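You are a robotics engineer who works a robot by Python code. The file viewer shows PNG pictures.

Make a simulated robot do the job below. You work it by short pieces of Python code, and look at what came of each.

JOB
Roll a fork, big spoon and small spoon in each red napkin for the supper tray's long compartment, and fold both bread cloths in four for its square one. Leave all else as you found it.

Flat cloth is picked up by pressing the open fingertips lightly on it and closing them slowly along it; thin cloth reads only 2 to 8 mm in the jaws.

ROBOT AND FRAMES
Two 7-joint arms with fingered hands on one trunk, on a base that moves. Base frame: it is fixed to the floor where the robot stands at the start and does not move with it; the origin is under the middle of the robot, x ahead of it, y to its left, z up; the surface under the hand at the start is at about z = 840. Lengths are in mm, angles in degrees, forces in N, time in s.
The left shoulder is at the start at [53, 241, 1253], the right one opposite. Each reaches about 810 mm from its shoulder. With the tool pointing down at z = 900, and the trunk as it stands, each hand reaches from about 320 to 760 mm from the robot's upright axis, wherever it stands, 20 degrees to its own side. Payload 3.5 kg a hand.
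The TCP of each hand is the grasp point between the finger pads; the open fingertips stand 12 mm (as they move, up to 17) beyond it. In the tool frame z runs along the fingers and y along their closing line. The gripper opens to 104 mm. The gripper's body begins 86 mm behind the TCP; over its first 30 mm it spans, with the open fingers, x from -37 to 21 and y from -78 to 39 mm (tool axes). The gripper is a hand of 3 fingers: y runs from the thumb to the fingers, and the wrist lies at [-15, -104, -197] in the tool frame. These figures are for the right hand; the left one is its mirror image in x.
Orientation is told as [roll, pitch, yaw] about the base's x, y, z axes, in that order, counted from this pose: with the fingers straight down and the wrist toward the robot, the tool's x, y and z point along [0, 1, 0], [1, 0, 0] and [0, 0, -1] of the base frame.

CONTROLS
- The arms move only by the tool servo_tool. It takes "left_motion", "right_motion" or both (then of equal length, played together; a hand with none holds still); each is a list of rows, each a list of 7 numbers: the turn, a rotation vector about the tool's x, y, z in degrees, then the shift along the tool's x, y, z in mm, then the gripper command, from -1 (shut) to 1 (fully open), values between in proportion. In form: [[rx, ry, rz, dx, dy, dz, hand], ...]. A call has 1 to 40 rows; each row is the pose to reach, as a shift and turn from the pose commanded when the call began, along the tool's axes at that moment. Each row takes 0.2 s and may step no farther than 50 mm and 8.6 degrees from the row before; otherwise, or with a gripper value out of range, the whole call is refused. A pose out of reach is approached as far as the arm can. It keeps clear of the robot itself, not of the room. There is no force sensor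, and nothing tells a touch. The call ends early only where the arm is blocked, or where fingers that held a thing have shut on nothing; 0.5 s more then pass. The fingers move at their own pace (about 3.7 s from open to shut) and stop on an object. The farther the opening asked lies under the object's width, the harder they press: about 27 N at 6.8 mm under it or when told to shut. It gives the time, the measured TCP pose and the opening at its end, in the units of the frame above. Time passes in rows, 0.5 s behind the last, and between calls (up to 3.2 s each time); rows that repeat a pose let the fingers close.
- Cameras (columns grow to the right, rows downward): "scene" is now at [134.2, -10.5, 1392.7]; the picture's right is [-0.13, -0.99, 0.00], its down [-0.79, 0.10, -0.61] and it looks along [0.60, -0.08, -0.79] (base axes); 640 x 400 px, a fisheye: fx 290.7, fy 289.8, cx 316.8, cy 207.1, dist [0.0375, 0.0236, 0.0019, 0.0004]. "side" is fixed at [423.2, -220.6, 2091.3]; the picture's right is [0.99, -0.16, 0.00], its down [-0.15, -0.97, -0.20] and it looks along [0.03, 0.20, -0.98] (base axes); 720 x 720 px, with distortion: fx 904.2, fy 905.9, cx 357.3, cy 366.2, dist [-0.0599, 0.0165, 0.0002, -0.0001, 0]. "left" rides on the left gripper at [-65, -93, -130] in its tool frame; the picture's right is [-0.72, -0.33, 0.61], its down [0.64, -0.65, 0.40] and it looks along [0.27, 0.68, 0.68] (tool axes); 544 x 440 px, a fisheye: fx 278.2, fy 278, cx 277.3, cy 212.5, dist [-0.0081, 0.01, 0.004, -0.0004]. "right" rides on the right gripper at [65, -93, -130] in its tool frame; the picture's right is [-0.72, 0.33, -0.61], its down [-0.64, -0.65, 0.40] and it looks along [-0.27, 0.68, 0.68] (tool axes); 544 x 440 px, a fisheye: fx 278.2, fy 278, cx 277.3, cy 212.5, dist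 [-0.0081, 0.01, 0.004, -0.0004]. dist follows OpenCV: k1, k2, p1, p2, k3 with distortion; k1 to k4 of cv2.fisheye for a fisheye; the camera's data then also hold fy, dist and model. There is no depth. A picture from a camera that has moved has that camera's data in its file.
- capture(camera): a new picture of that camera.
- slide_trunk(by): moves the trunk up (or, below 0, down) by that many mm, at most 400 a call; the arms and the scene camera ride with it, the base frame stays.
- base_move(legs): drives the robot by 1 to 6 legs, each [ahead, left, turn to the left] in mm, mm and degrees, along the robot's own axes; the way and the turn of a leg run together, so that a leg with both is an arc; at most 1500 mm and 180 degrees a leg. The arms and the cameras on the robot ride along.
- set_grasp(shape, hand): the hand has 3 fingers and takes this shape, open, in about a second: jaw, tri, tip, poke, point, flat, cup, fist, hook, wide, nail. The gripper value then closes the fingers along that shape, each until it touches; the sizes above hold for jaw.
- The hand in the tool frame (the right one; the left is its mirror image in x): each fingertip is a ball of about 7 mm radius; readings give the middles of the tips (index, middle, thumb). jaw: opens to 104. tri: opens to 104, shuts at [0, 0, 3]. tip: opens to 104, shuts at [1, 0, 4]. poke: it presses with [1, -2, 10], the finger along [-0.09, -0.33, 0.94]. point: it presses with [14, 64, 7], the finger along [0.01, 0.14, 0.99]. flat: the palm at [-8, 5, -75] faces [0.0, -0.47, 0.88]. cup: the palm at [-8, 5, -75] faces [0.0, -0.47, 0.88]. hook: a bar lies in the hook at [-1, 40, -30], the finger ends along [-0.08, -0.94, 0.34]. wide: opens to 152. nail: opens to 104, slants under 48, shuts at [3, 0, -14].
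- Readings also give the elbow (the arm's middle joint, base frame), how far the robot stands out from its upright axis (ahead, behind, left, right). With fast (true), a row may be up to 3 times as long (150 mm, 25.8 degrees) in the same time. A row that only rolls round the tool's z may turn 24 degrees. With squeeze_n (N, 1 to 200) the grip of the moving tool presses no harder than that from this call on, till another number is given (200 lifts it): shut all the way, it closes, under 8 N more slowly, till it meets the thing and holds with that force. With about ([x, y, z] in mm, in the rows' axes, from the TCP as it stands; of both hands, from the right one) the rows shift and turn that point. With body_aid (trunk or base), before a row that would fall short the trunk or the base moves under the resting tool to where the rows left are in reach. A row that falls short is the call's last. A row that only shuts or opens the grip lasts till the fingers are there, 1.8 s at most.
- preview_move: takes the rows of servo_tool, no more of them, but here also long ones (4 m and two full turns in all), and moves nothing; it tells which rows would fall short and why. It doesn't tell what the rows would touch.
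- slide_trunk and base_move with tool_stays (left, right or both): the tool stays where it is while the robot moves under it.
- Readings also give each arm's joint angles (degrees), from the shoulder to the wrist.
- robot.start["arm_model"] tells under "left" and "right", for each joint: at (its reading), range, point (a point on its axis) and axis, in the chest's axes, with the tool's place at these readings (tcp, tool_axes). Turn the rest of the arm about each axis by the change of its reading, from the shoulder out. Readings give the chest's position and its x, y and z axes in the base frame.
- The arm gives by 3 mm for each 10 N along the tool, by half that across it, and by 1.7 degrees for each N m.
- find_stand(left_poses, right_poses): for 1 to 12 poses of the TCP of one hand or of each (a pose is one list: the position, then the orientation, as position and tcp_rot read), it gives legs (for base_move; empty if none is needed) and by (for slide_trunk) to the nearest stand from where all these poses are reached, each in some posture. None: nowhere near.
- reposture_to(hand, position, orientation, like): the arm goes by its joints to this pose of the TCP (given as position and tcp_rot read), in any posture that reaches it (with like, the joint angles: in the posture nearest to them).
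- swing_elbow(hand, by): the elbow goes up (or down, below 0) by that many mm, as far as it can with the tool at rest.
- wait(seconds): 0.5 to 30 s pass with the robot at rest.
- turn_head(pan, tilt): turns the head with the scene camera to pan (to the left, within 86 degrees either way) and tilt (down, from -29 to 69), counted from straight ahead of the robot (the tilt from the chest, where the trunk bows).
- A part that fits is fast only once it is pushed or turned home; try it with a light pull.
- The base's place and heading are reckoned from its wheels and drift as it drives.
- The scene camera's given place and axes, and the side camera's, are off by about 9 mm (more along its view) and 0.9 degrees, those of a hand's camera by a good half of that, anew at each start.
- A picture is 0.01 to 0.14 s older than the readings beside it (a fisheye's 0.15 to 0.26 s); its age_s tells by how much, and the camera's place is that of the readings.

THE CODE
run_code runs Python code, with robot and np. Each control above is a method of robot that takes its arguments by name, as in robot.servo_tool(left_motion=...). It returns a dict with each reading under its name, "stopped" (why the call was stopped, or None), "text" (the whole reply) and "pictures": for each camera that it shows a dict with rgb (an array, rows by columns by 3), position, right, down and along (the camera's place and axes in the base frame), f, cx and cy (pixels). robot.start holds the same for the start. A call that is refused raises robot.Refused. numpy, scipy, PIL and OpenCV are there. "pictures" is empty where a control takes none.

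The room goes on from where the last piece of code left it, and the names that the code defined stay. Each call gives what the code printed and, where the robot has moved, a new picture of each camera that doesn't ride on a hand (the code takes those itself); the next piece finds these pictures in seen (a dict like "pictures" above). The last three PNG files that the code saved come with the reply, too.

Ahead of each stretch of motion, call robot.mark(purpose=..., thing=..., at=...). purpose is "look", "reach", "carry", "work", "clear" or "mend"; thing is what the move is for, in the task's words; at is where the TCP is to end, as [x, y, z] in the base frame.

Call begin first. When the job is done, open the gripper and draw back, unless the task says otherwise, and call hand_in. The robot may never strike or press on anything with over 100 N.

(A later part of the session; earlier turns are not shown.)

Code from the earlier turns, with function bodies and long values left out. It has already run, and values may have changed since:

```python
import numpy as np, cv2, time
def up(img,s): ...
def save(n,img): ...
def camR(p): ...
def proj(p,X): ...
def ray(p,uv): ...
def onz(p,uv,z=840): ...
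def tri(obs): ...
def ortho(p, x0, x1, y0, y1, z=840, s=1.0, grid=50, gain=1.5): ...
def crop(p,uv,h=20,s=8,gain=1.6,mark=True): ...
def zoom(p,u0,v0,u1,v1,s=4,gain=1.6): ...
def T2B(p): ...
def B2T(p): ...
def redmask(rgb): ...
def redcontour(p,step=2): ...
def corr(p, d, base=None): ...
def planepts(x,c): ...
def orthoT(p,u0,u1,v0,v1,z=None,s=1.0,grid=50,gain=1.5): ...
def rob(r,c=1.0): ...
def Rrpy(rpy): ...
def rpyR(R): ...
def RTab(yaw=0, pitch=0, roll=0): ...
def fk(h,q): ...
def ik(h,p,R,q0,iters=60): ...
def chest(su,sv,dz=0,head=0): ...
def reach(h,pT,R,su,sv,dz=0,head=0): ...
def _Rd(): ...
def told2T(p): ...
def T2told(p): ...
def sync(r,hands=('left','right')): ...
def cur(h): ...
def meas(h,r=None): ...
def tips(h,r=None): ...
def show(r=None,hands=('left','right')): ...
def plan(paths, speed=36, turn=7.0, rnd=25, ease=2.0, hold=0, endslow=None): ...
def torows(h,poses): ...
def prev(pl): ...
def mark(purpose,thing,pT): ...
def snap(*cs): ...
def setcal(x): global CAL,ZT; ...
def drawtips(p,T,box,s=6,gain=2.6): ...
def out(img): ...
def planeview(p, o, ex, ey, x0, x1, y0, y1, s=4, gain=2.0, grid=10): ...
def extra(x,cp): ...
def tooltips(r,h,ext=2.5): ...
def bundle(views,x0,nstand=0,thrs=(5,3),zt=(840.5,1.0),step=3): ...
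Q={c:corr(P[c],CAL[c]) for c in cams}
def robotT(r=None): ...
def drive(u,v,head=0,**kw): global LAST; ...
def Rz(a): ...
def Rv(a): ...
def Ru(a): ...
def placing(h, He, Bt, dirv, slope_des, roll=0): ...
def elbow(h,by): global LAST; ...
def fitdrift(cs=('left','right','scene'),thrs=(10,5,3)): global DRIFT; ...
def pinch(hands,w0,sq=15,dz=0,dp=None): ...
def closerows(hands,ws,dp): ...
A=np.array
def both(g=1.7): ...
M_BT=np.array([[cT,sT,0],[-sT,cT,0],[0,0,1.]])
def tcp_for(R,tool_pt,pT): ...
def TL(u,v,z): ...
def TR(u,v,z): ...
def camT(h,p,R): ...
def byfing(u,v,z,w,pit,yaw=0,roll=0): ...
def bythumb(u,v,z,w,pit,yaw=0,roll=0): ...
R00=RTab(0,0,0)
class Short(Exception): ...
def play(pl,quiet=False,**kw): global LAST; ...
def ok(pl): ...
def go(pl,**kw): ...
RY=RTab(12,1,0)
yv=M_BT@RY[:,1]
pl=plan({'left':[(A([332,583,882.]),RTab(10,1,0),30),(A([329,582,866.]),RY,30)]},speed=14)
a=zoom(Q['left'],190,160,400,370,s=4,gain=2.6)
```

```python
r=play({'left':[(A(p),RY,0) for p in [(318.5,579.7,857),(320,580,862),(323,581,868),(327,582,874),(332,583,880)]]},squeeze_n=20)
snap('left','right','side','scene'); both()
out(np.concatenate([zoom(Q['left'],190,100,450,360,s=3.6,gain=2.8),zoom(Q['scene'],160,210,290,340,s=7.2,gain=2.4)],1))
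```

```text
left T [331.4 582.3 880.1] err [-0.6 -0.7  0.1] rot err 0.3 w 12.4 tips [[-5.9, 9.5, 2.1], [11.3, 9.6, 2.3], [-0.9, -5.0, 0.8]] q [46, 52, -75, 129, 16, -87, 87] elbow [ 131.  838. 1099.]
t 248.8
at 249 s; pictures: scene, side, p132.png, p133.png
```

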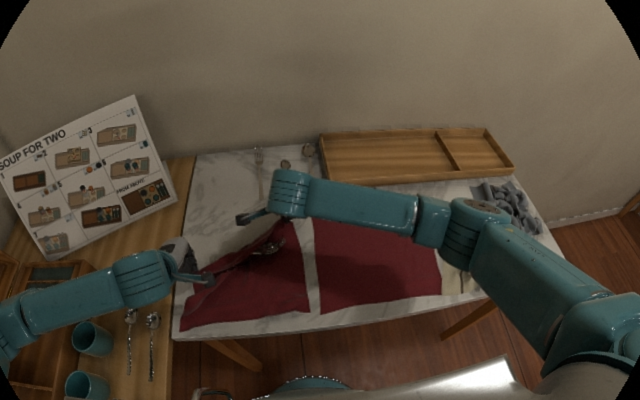

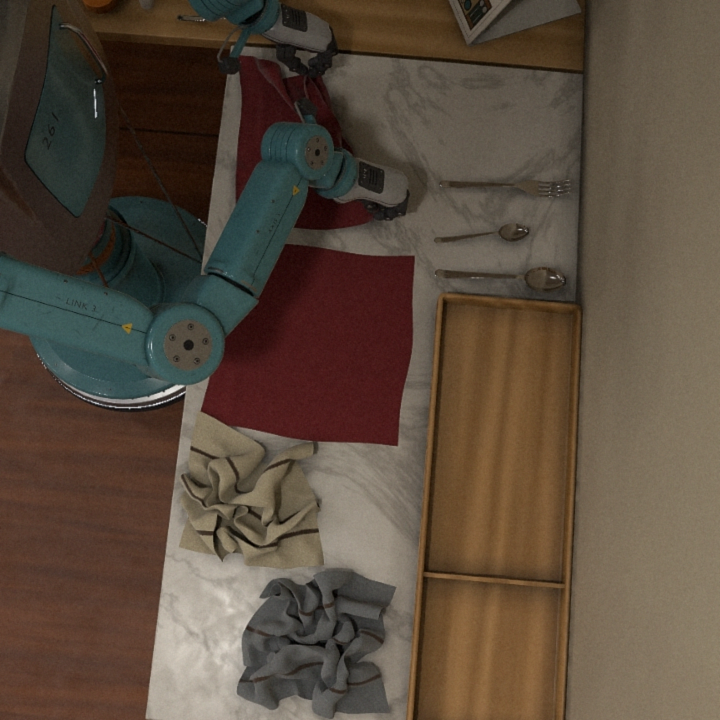

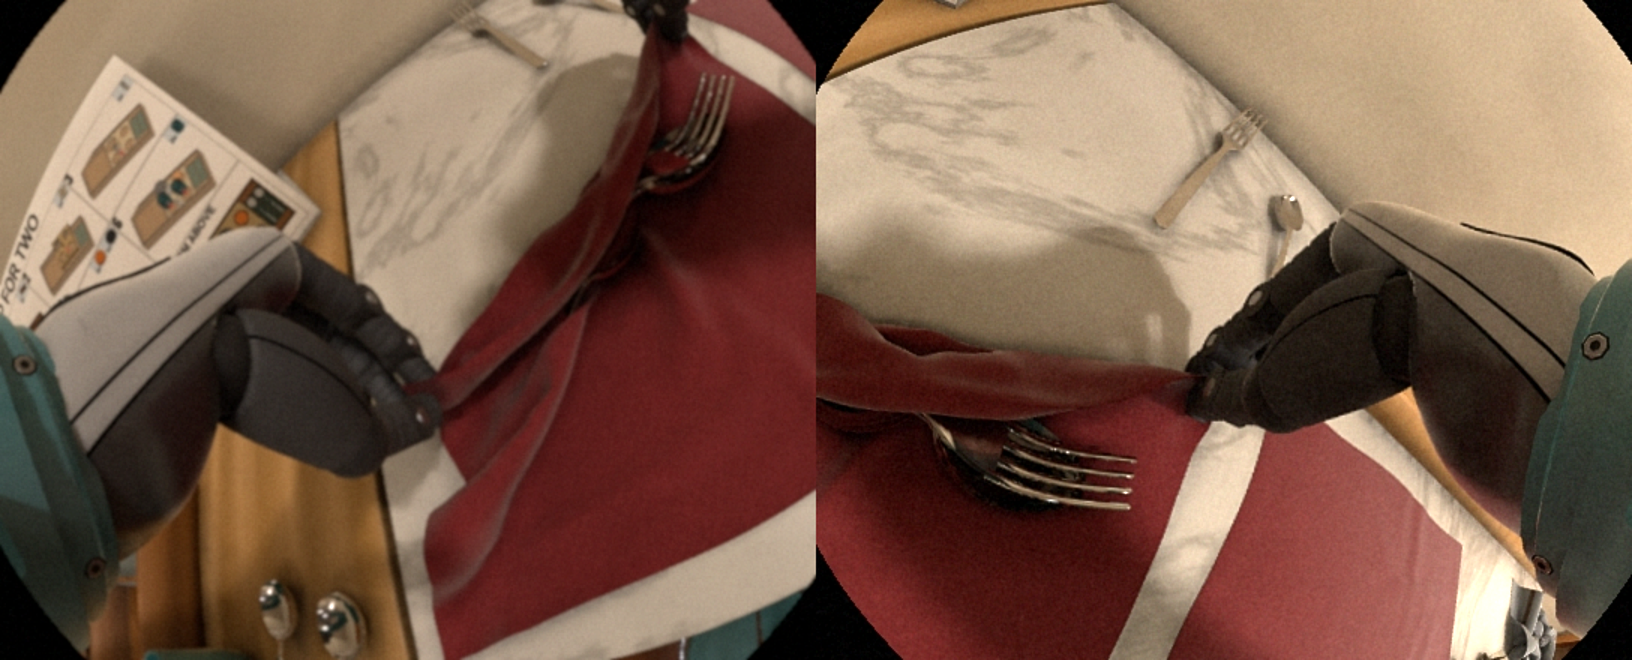

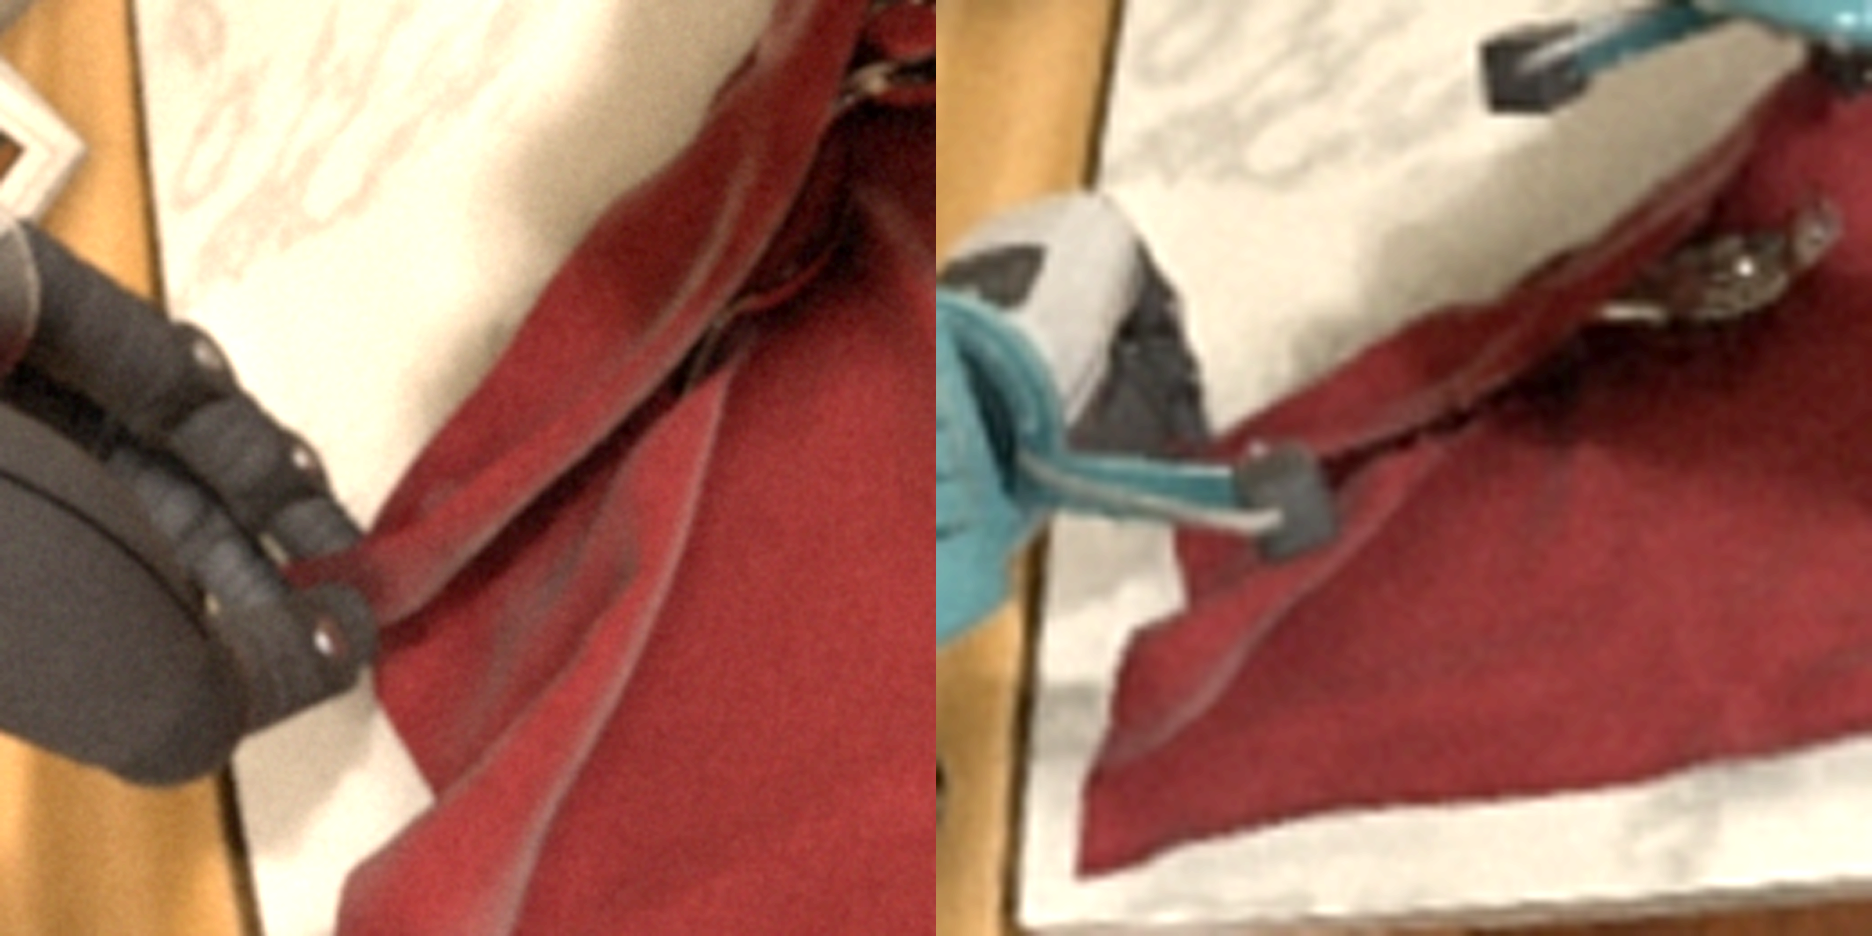

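```python
pl=plan({'left':[(A([352,592,891.]),RTab(9,0,0),0),(A([385,601,892.]),RTab(6,0,0),0),(A([420,606,882.]),RTab(3,0,0),0),(A([448,607,870.]),R00,0)],
         'right':[(A([456,373,879.]),R00,0),(A([456,371,878.]),R00,0),(A([457,370,874.]),R00,0),(A([459,369,870.]),R00,0)]},speed=11)
r=go(pl,squeeze_n=20)
snap('left','right','side','scene'); both()
out(np.concatenate([orthoT(Q['side'],210,500,320,640,z=846,s=3,grid=20,gain=2.),orthoT(Q['scene'],210,500,320,640,z=846,s=3,grid=20,gain=2.2)],1))
```

```text
14 rows: every row is in reach
left T [448.5 606.9 870.4] err [ 0.5 -0.1  0.4] rot err 0.5 w 12.4 tips [[-5.9, 9.5, 2.1], [11.3, 9.6, 2.3], [-0.9, -5.0, 0.8]] q [56, 49, -75, 105, 28, -62, 65] elbow [ 162.  829. 1120.]
right T [459.3 368.  868.9] err [ 0.3 -1.  -1.1] rot err 0.6 w 0.0 tips [[6.2, 3.4, 4.2], [-11.5, 1.7, 3.7], [-0.9, -6.4, 3.8]] q [60, 12, -78, 85, 20, -78, 73] elbow [ 236.  102. 1083.]
t 252.6
at 253 s; pictures: scene, side, p134.png, p135.png
```

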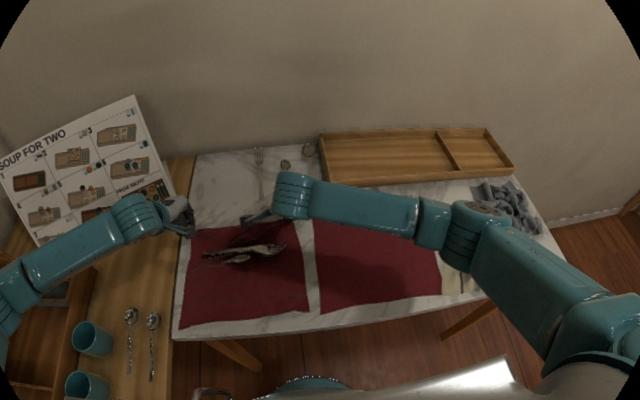

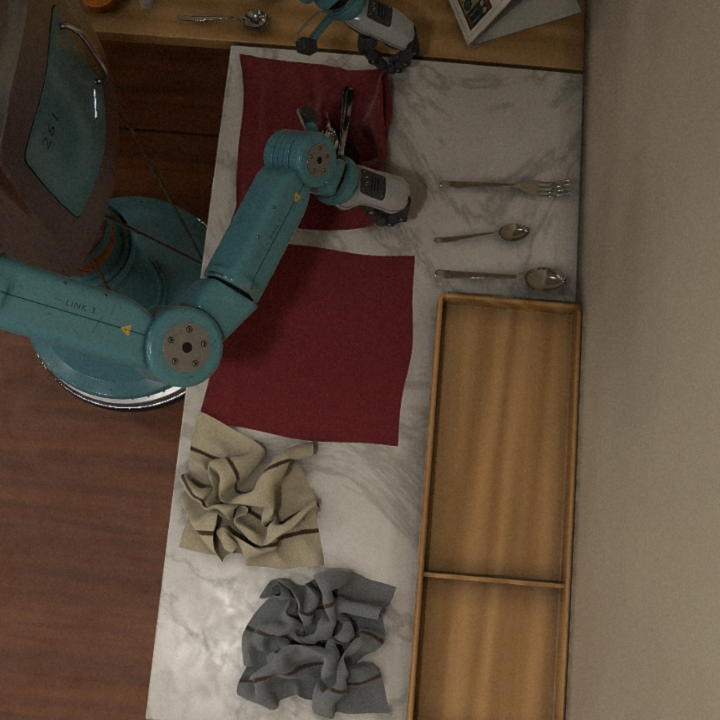

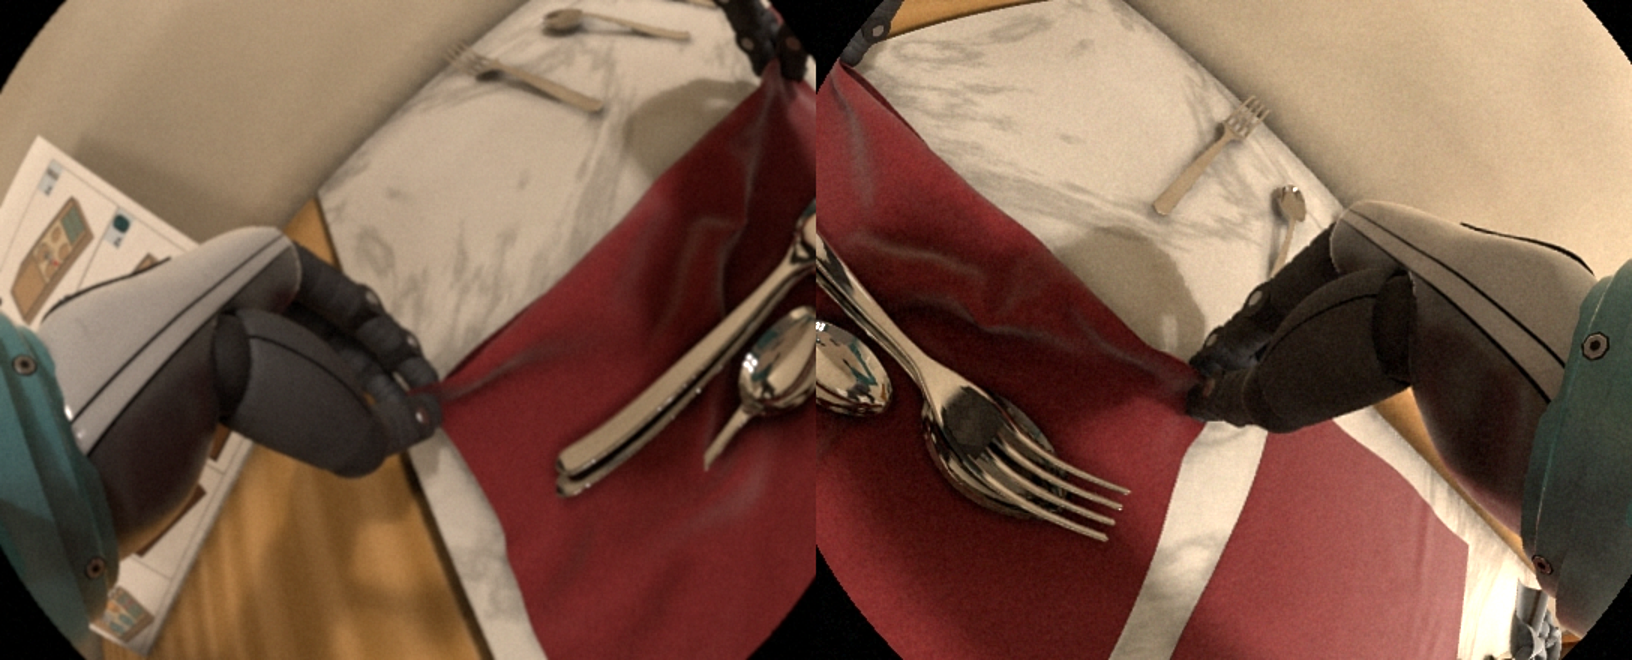

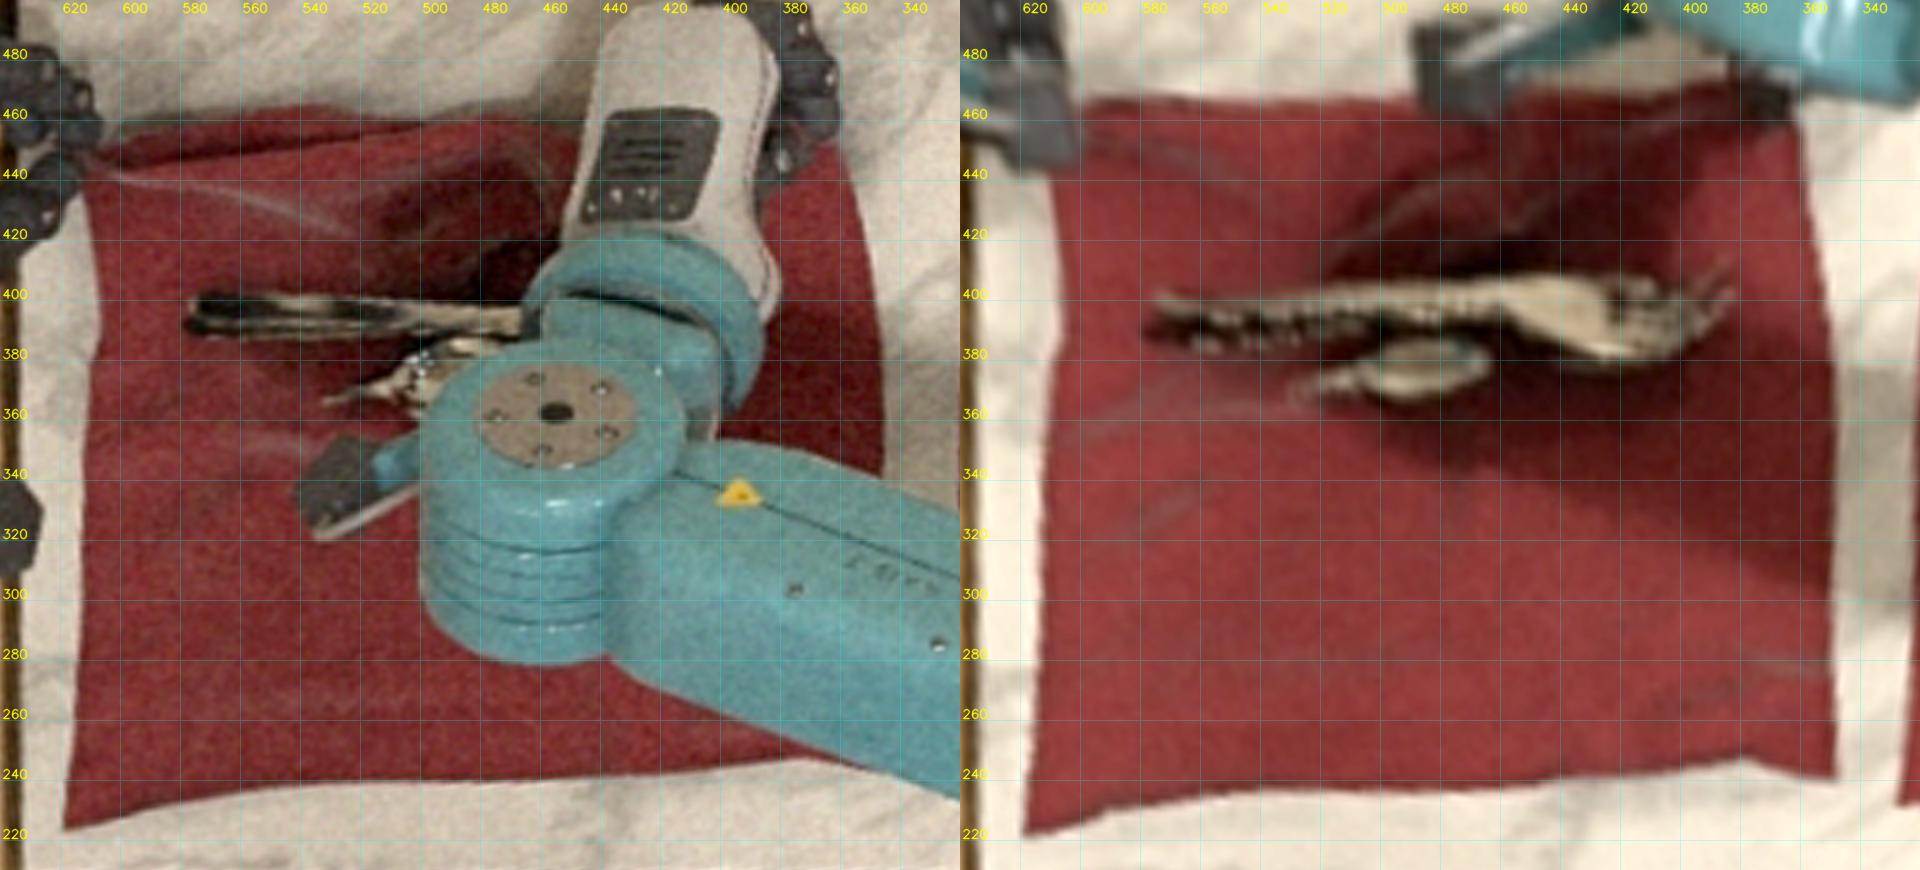

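```python
out(np.concatenate([orthoT(Q['left'],340,430,420,600,z=849,s=5,grid=10,gain=2.0),orthoT(Q['right'],340,430,370,550,z=849,s=5,grid=10,gain=2.0)],1))
GL3=RTab(-22,0,-8); RD=RTab(15,-18,5)
print(camT('left',(448,607,870),GL3), camT('right',tcp_for(RD,(0,-38,2.7),(375,491,851)),RD))
```

```text
[ 337.42247295  599.91143454 1002.27381733] [267.46784196 530.2497885  959.42314831]
at 253 s; pictures: p136.png
```

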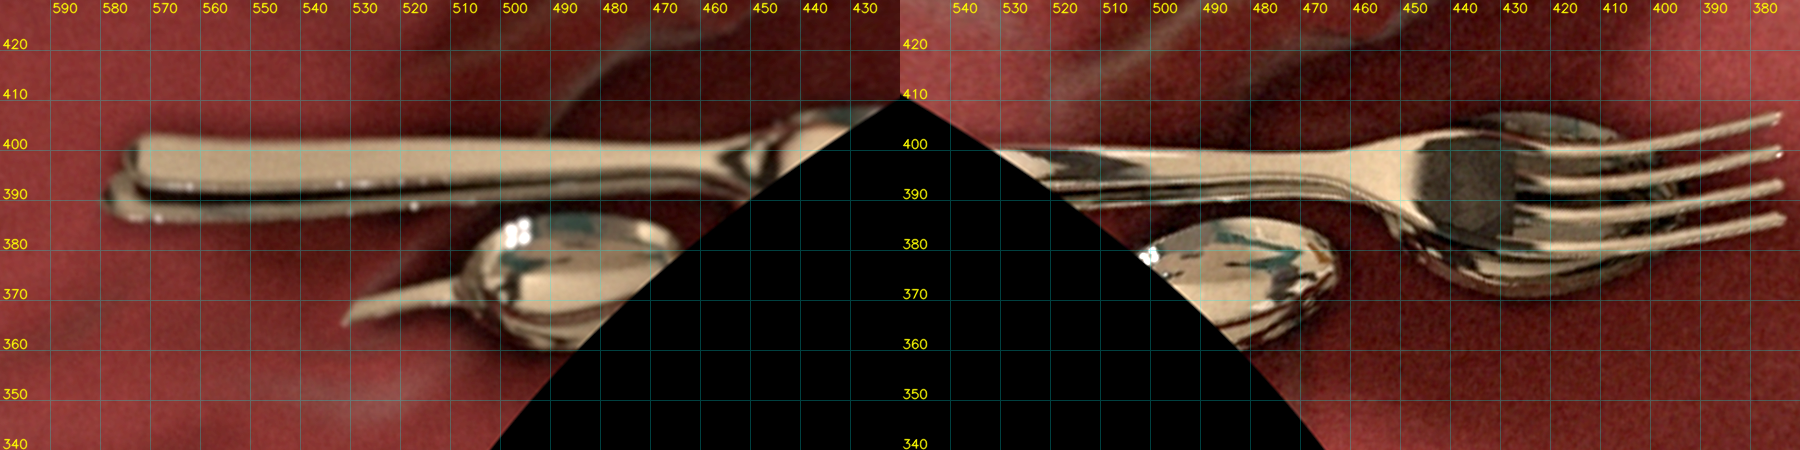

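```python
GL3=RTab(-12,0,-5)
mark('mend','small spoon',(407,495,866))
r=play({'right':[(A([459,368,864.]),R00,0),(A([459,368,859.]),R00,0),(A([461,368,858.]),R00,16),(A([464,368,859.]),R00,24),(A([466,368,866.]),R00,28)]},squeeze_n=20)
def thR(u,v,z): return bythumb(u,v,z,60,-18,15,5)
pl=plan({'right':[(A([465,370,893.]),RTab(3,-3,1),36),(A([435,430,905.]),RTab(9,-11,3),50),thR(373.5,487,878),thR(373.5,487,862)],
         'left':[(A([448,607,870.]),RTab(-4,0,-2),0),(A([448,607,869.]),RTab(-9,0,-4),0),(A([448,607,868.]),GL3,0),(A([448,607,868.]),GL3,0)]},speed=22)
r=go(pl,squeeze_n=20); print(tips('right'))
snap('left','right','side'); both()
out(np.concatenate([orthoT(Q['left'],340,430,420,600,z=849,s=5,grid=10,gain=2.0),orthoT(Q['right'],340,430,420,600,z=849,s=5,grid=10,gain=2.0)],1))
```

```text
right T [466.4 367.1 864.9] err [ 0.4 -0.9 -1.1] rot err 0.6 w 24.8 tips [[6.1, 19.9, 3.7], [-10.8, 20.2, 4.1], [-0.3, -20.4, 3.2]] q [61, 12, -79, 83, 21, -76, 73] elbow [ 238.  104. 1086.]
t 254.2
11 rows: every row is in reach
right T [408.2 495.2 875.5] err [ 0.6 -0.4 -1.2] rot err 0.5 w 57.7 tips [[6.6, 36.9, 4.5], [-10.7, 36.6, 3.9], [0.8, -36.2, 3.3]] q [56, 0, -91, 87, -4, -75, 83] elbow [ 221.  166. 1061.]
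left T [448.  606.2 868.1] err [-0.  -0.8  0.1] rot err 0.4 w 12.4 tips [[-5.9, 9.5, 2.1], [11.3, 9.6, 2.3], [-0.9, -5.0, 0.8]] q [56, 54, -76, 102, 38, -46, 51] elbow [ 149.  845. 1131.]
t 256.7
[[441.9232093  510.37918495 882.93016797]
 [445.64361596 493.47811597 883.43260376]
 [375.69729525 487.86849483 860.88278403]]
at 257 s; pictures: scene, side, p137.png, p138.png
```

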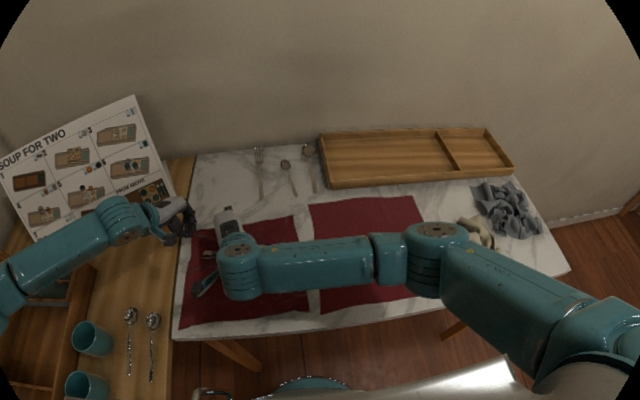

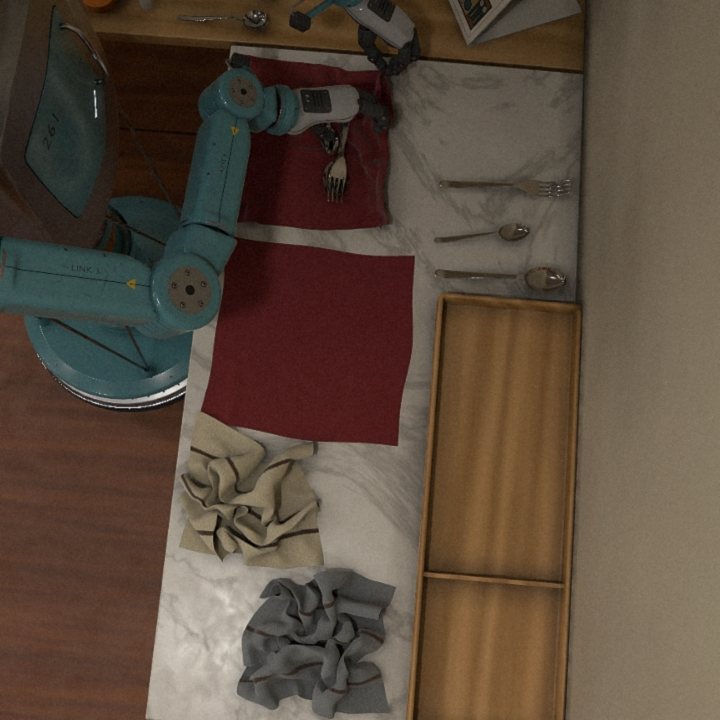

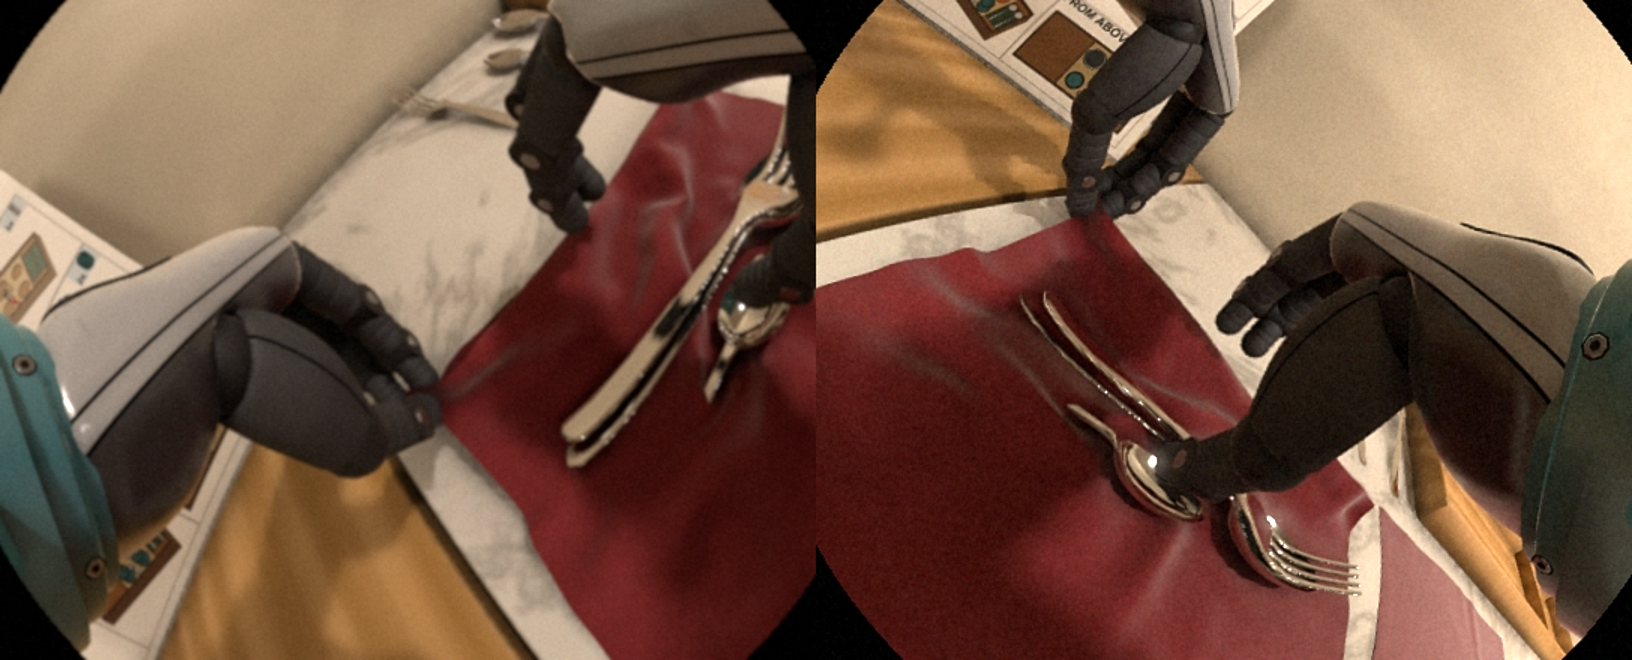

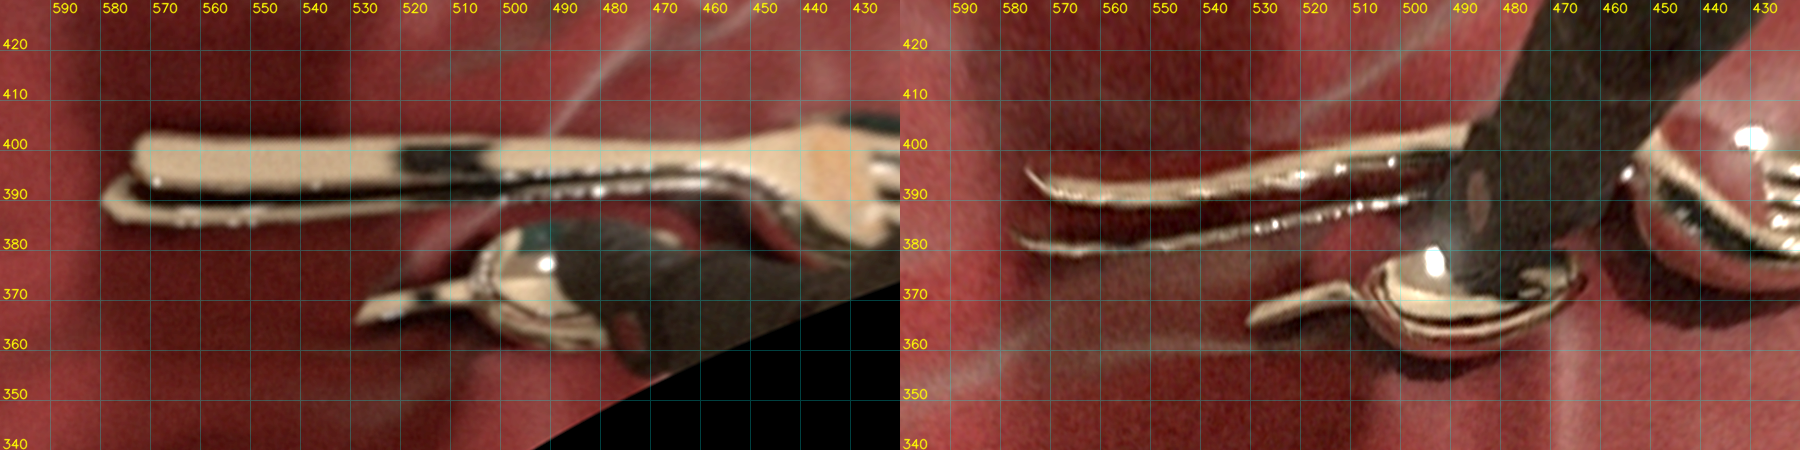

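```python
mark('mend','small spoon',(388,455,866))
rows=[thR(371,486,z) for z in (857,854,852.3,851.6)]
r=play({'right':rows},squeeze_n=20); print(tips('right')[2])
rows=[thR(371-0.42*d,486-0.91*d,851.6) for d in (3,8,14,20,26,32,38,43,46)]
r=play({'right':rows},squeeze_n=20); print(tips('right')[2])
snap('left','right','side'); both()
```

```text
right T [405.1 494.6 867.9] err [ 0.1 -0.   1.6] rot err 0.5 w 58.0 tips [[6.6, 36.9, 4.5], [-10.7, 36.6, 3.9], [0.8, -36.2, 3.3]] q [55, 0, -91, 86, -5, -74, 83] elbow [ 218.  166. 1057.]
t 257.7
[372.59707982 487.26748152 853.40036902]
right T [386.3 452.6 866.9] err [ 0.5 -0.1  0.6] rot err 0.5 w 59.5 tips [[6.6, 36.9, 4.5], [-10.7, 36.6, 3.9], [0.8, -36.2, 3.3]] q [54, 8, -92, 97, -6, -78, 84] elbow [ 214.  121. 1053.]
t 259.8
[353.75312517 445.36246059 852.34221402]
at 260 s; pictures: scene, side, p139.png
```

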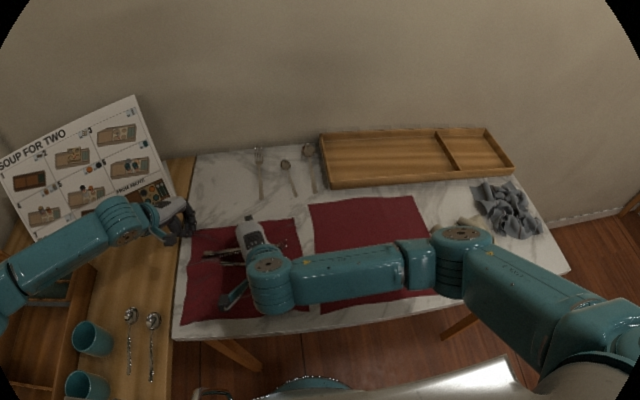

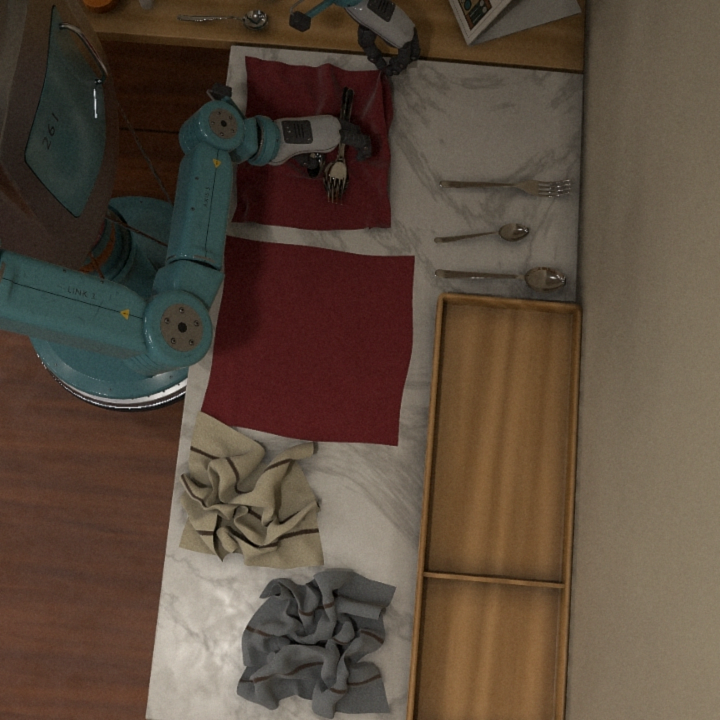

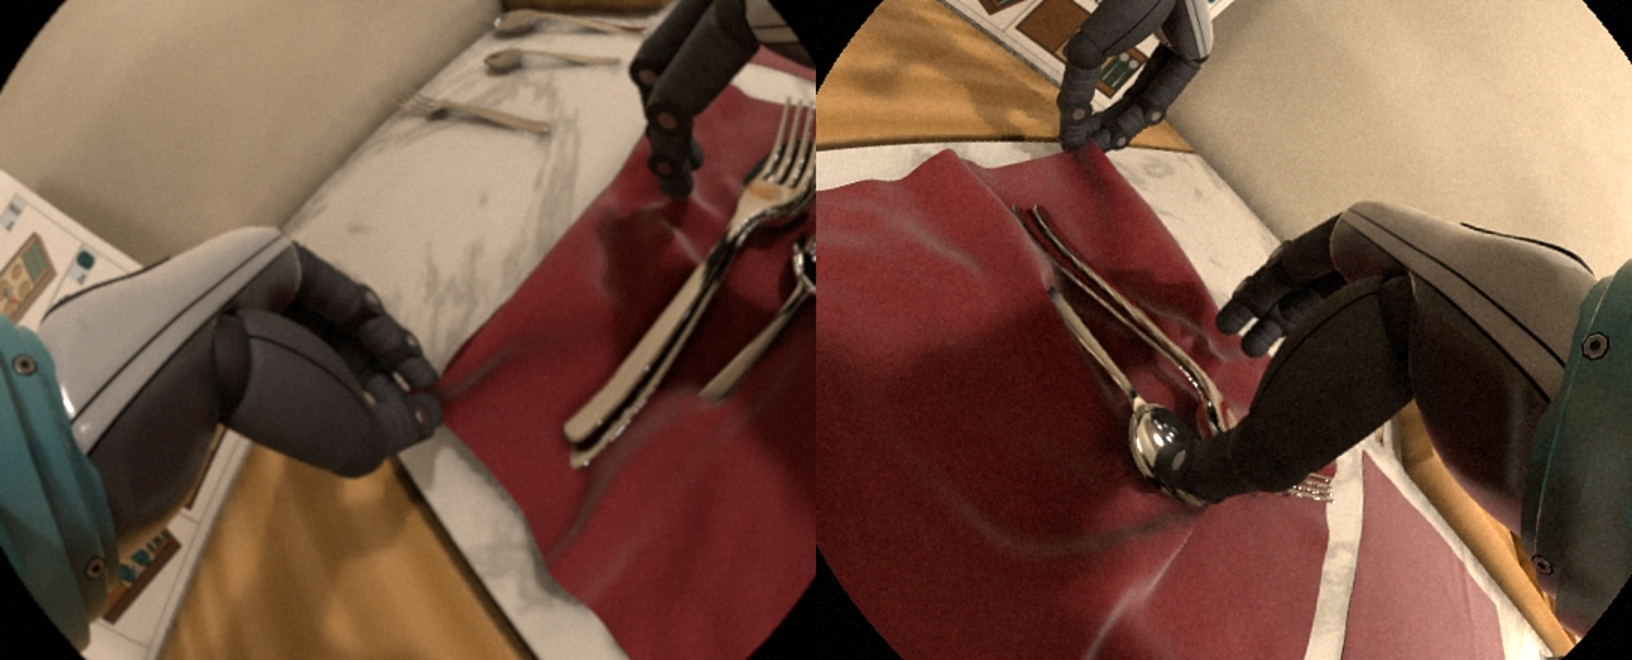

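```python
u0,v0=371-0.42*46,486-0.91*46
rows=[thR(u0-0.17*d,v0-0.985*d,851.6) for d in (4,10,16,22,28,34,40,44,46)]
r=play({'right':rows},squeeze_n=20); print(tips('right')[2])
snap('left','right','side'); both()
```

```text
right T [378.1 407.2 865.8] err [ 0.2 -0.2 -0.5] rot err 0.4 w 61.1 tips [[6.6, 36.9, 4.5], [-10.7, 36.6, 3.9], [-0.2, -37.1, 3.7]] q [54, 17, -93, 106, -8, -77, 85] elbow [ 208.   76. 1055.]
t 262.8
[345.18462352 398.80831541 850.51919972]
at 263 s; pictures: scene, side, p140.png
```

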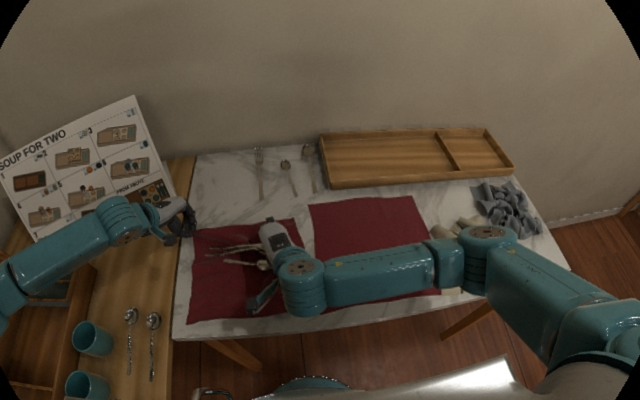

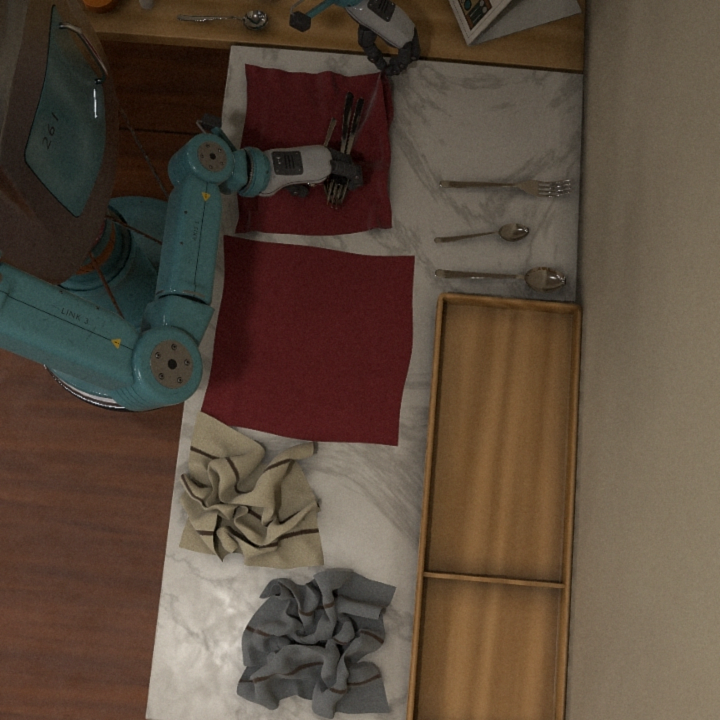

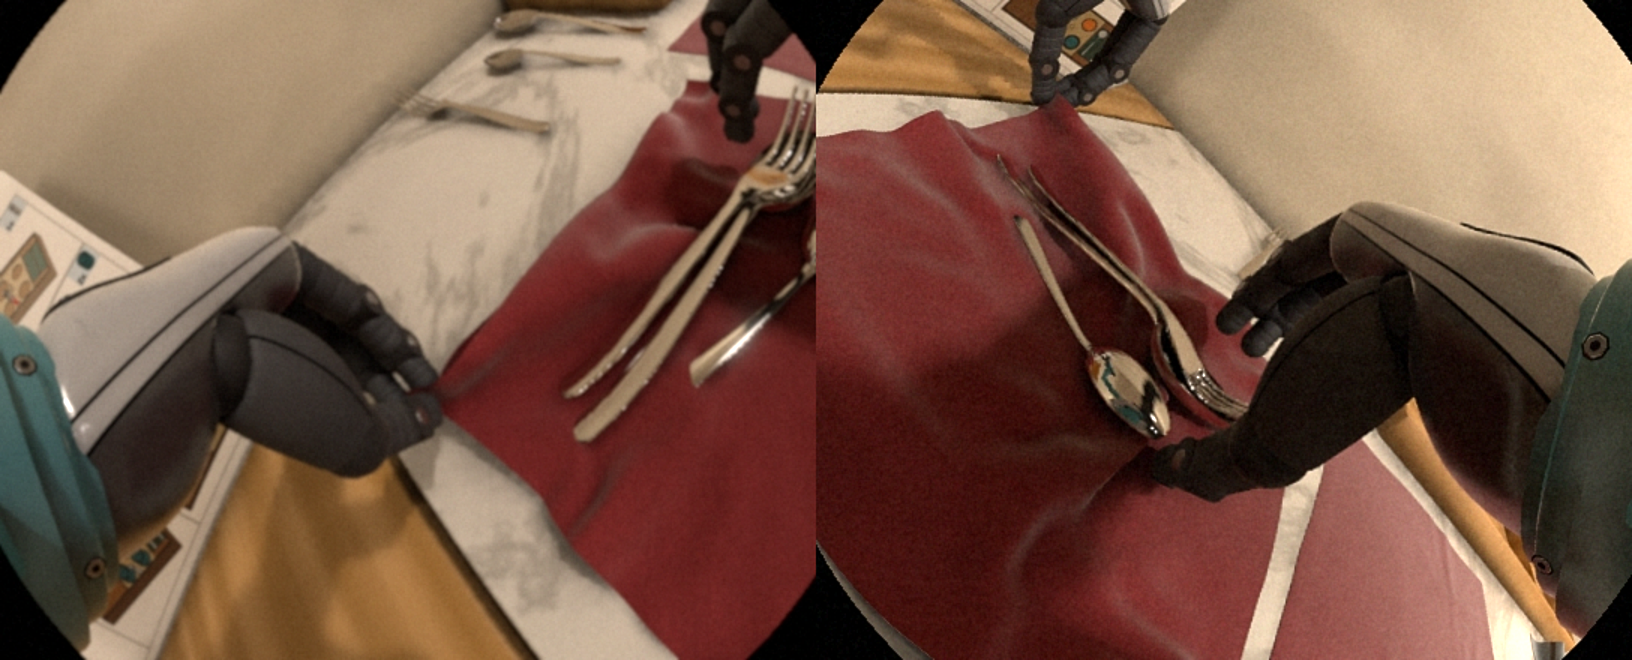

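```python
out(np.concatenate([zoom(Q['left'],360,140,544,324,s=5,gain=2.2),zoom(Q['right'],80,90,264,274,s=5,gain=2.0)],1))
out(np.concatenate([orthoT(Q['left'],320,440,380,600,z=847,s=4.3,grid=10,gain=2.0),orthoT(Q['right'],320,440,380,600,z=847,s=4.3,grid=10,gain=2.0)],1))
```

```text
at 263 s; pictures: p141.png, p142.png
```

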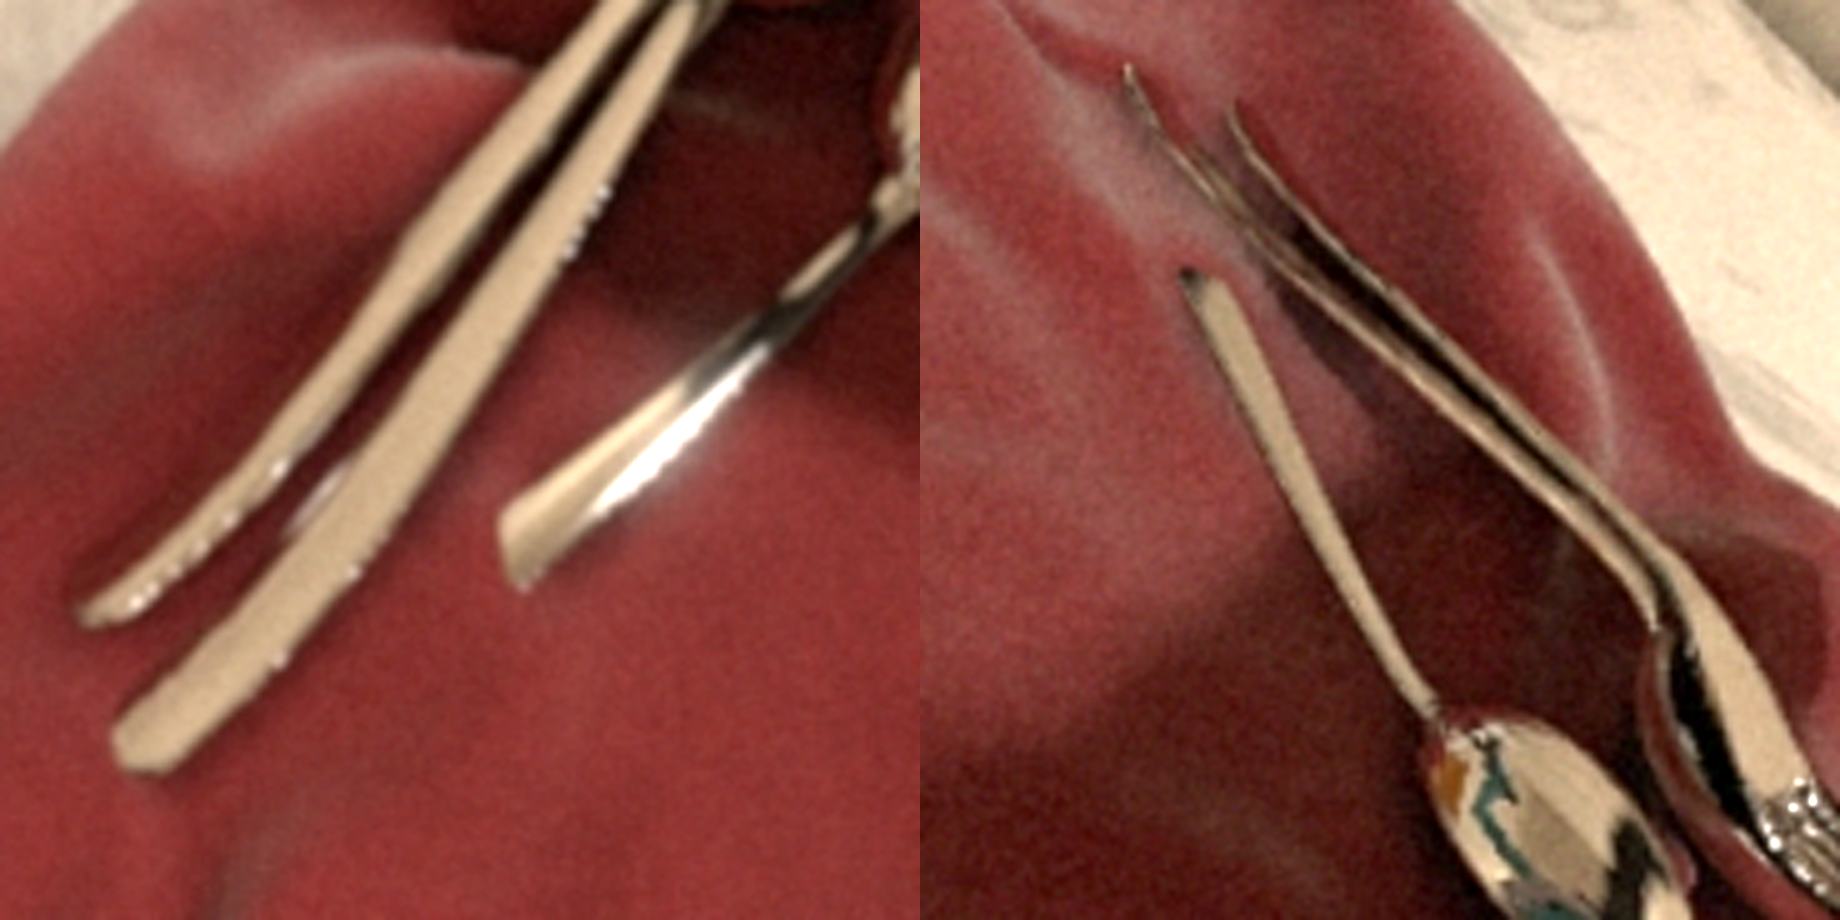

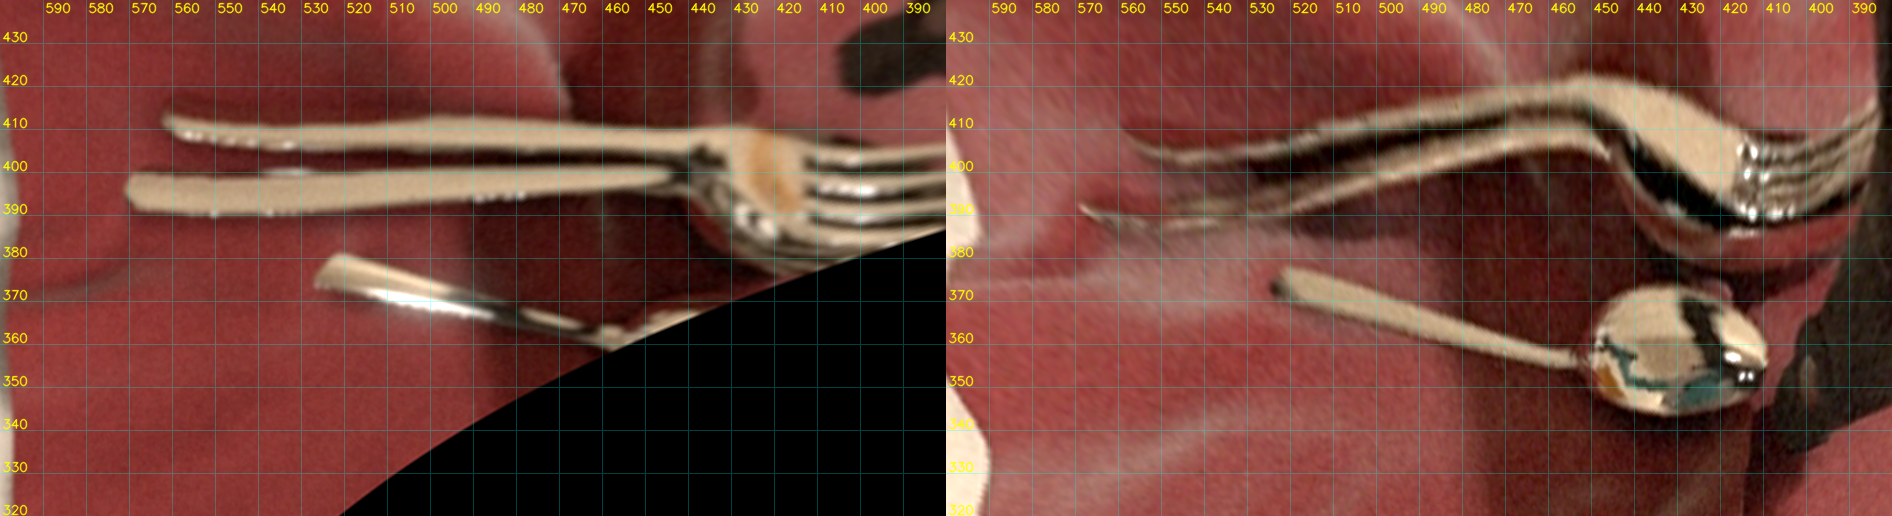

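```python
Qold={k:Q[k] for k in ('left','right')}
RN=RTab(-8,0,4)
mark('mend','small spoon',(364,474,890))
pl=plan({'right':[(A([378,409,892.]),RTab(13,-15,5),54),(A([370,445,900.]),RTab(2,-6,5),34),(A([365,470,893.]),RN,22)]},speed=18)
r=go(pl,squeeze_n=20)
snap('left','right','side'); both()
out(np.concatenate([orthoT(Q['left'],320,440,380,600,z=847,s=4.3,grid=10,gain=2.0),orthoT(Q['right'],320,440,380,600,z=847,s=4.3,grid=10,gain=2.0)],1))
out(zoom(Q['right'],150,190,400,390,s=5,gain=2.0))
```

```text
10 rows: every row is in reach
right T [365.4 469.5 891.9] err [ 0.4 -0.5 -1.1] rot err 0.5 w 22.0 tips [[5.1, 13.8, 4.0], [-10.6, 17.9, 3.5], [0.5, -13.8, 1.8]] q [57, -3, -82, 90, 15, -97, 92] elbow [ 225.  180. 1069.]
t 265.3
at 265 s; pictures: scene, side, p143.png, p144.png, p145.png
```

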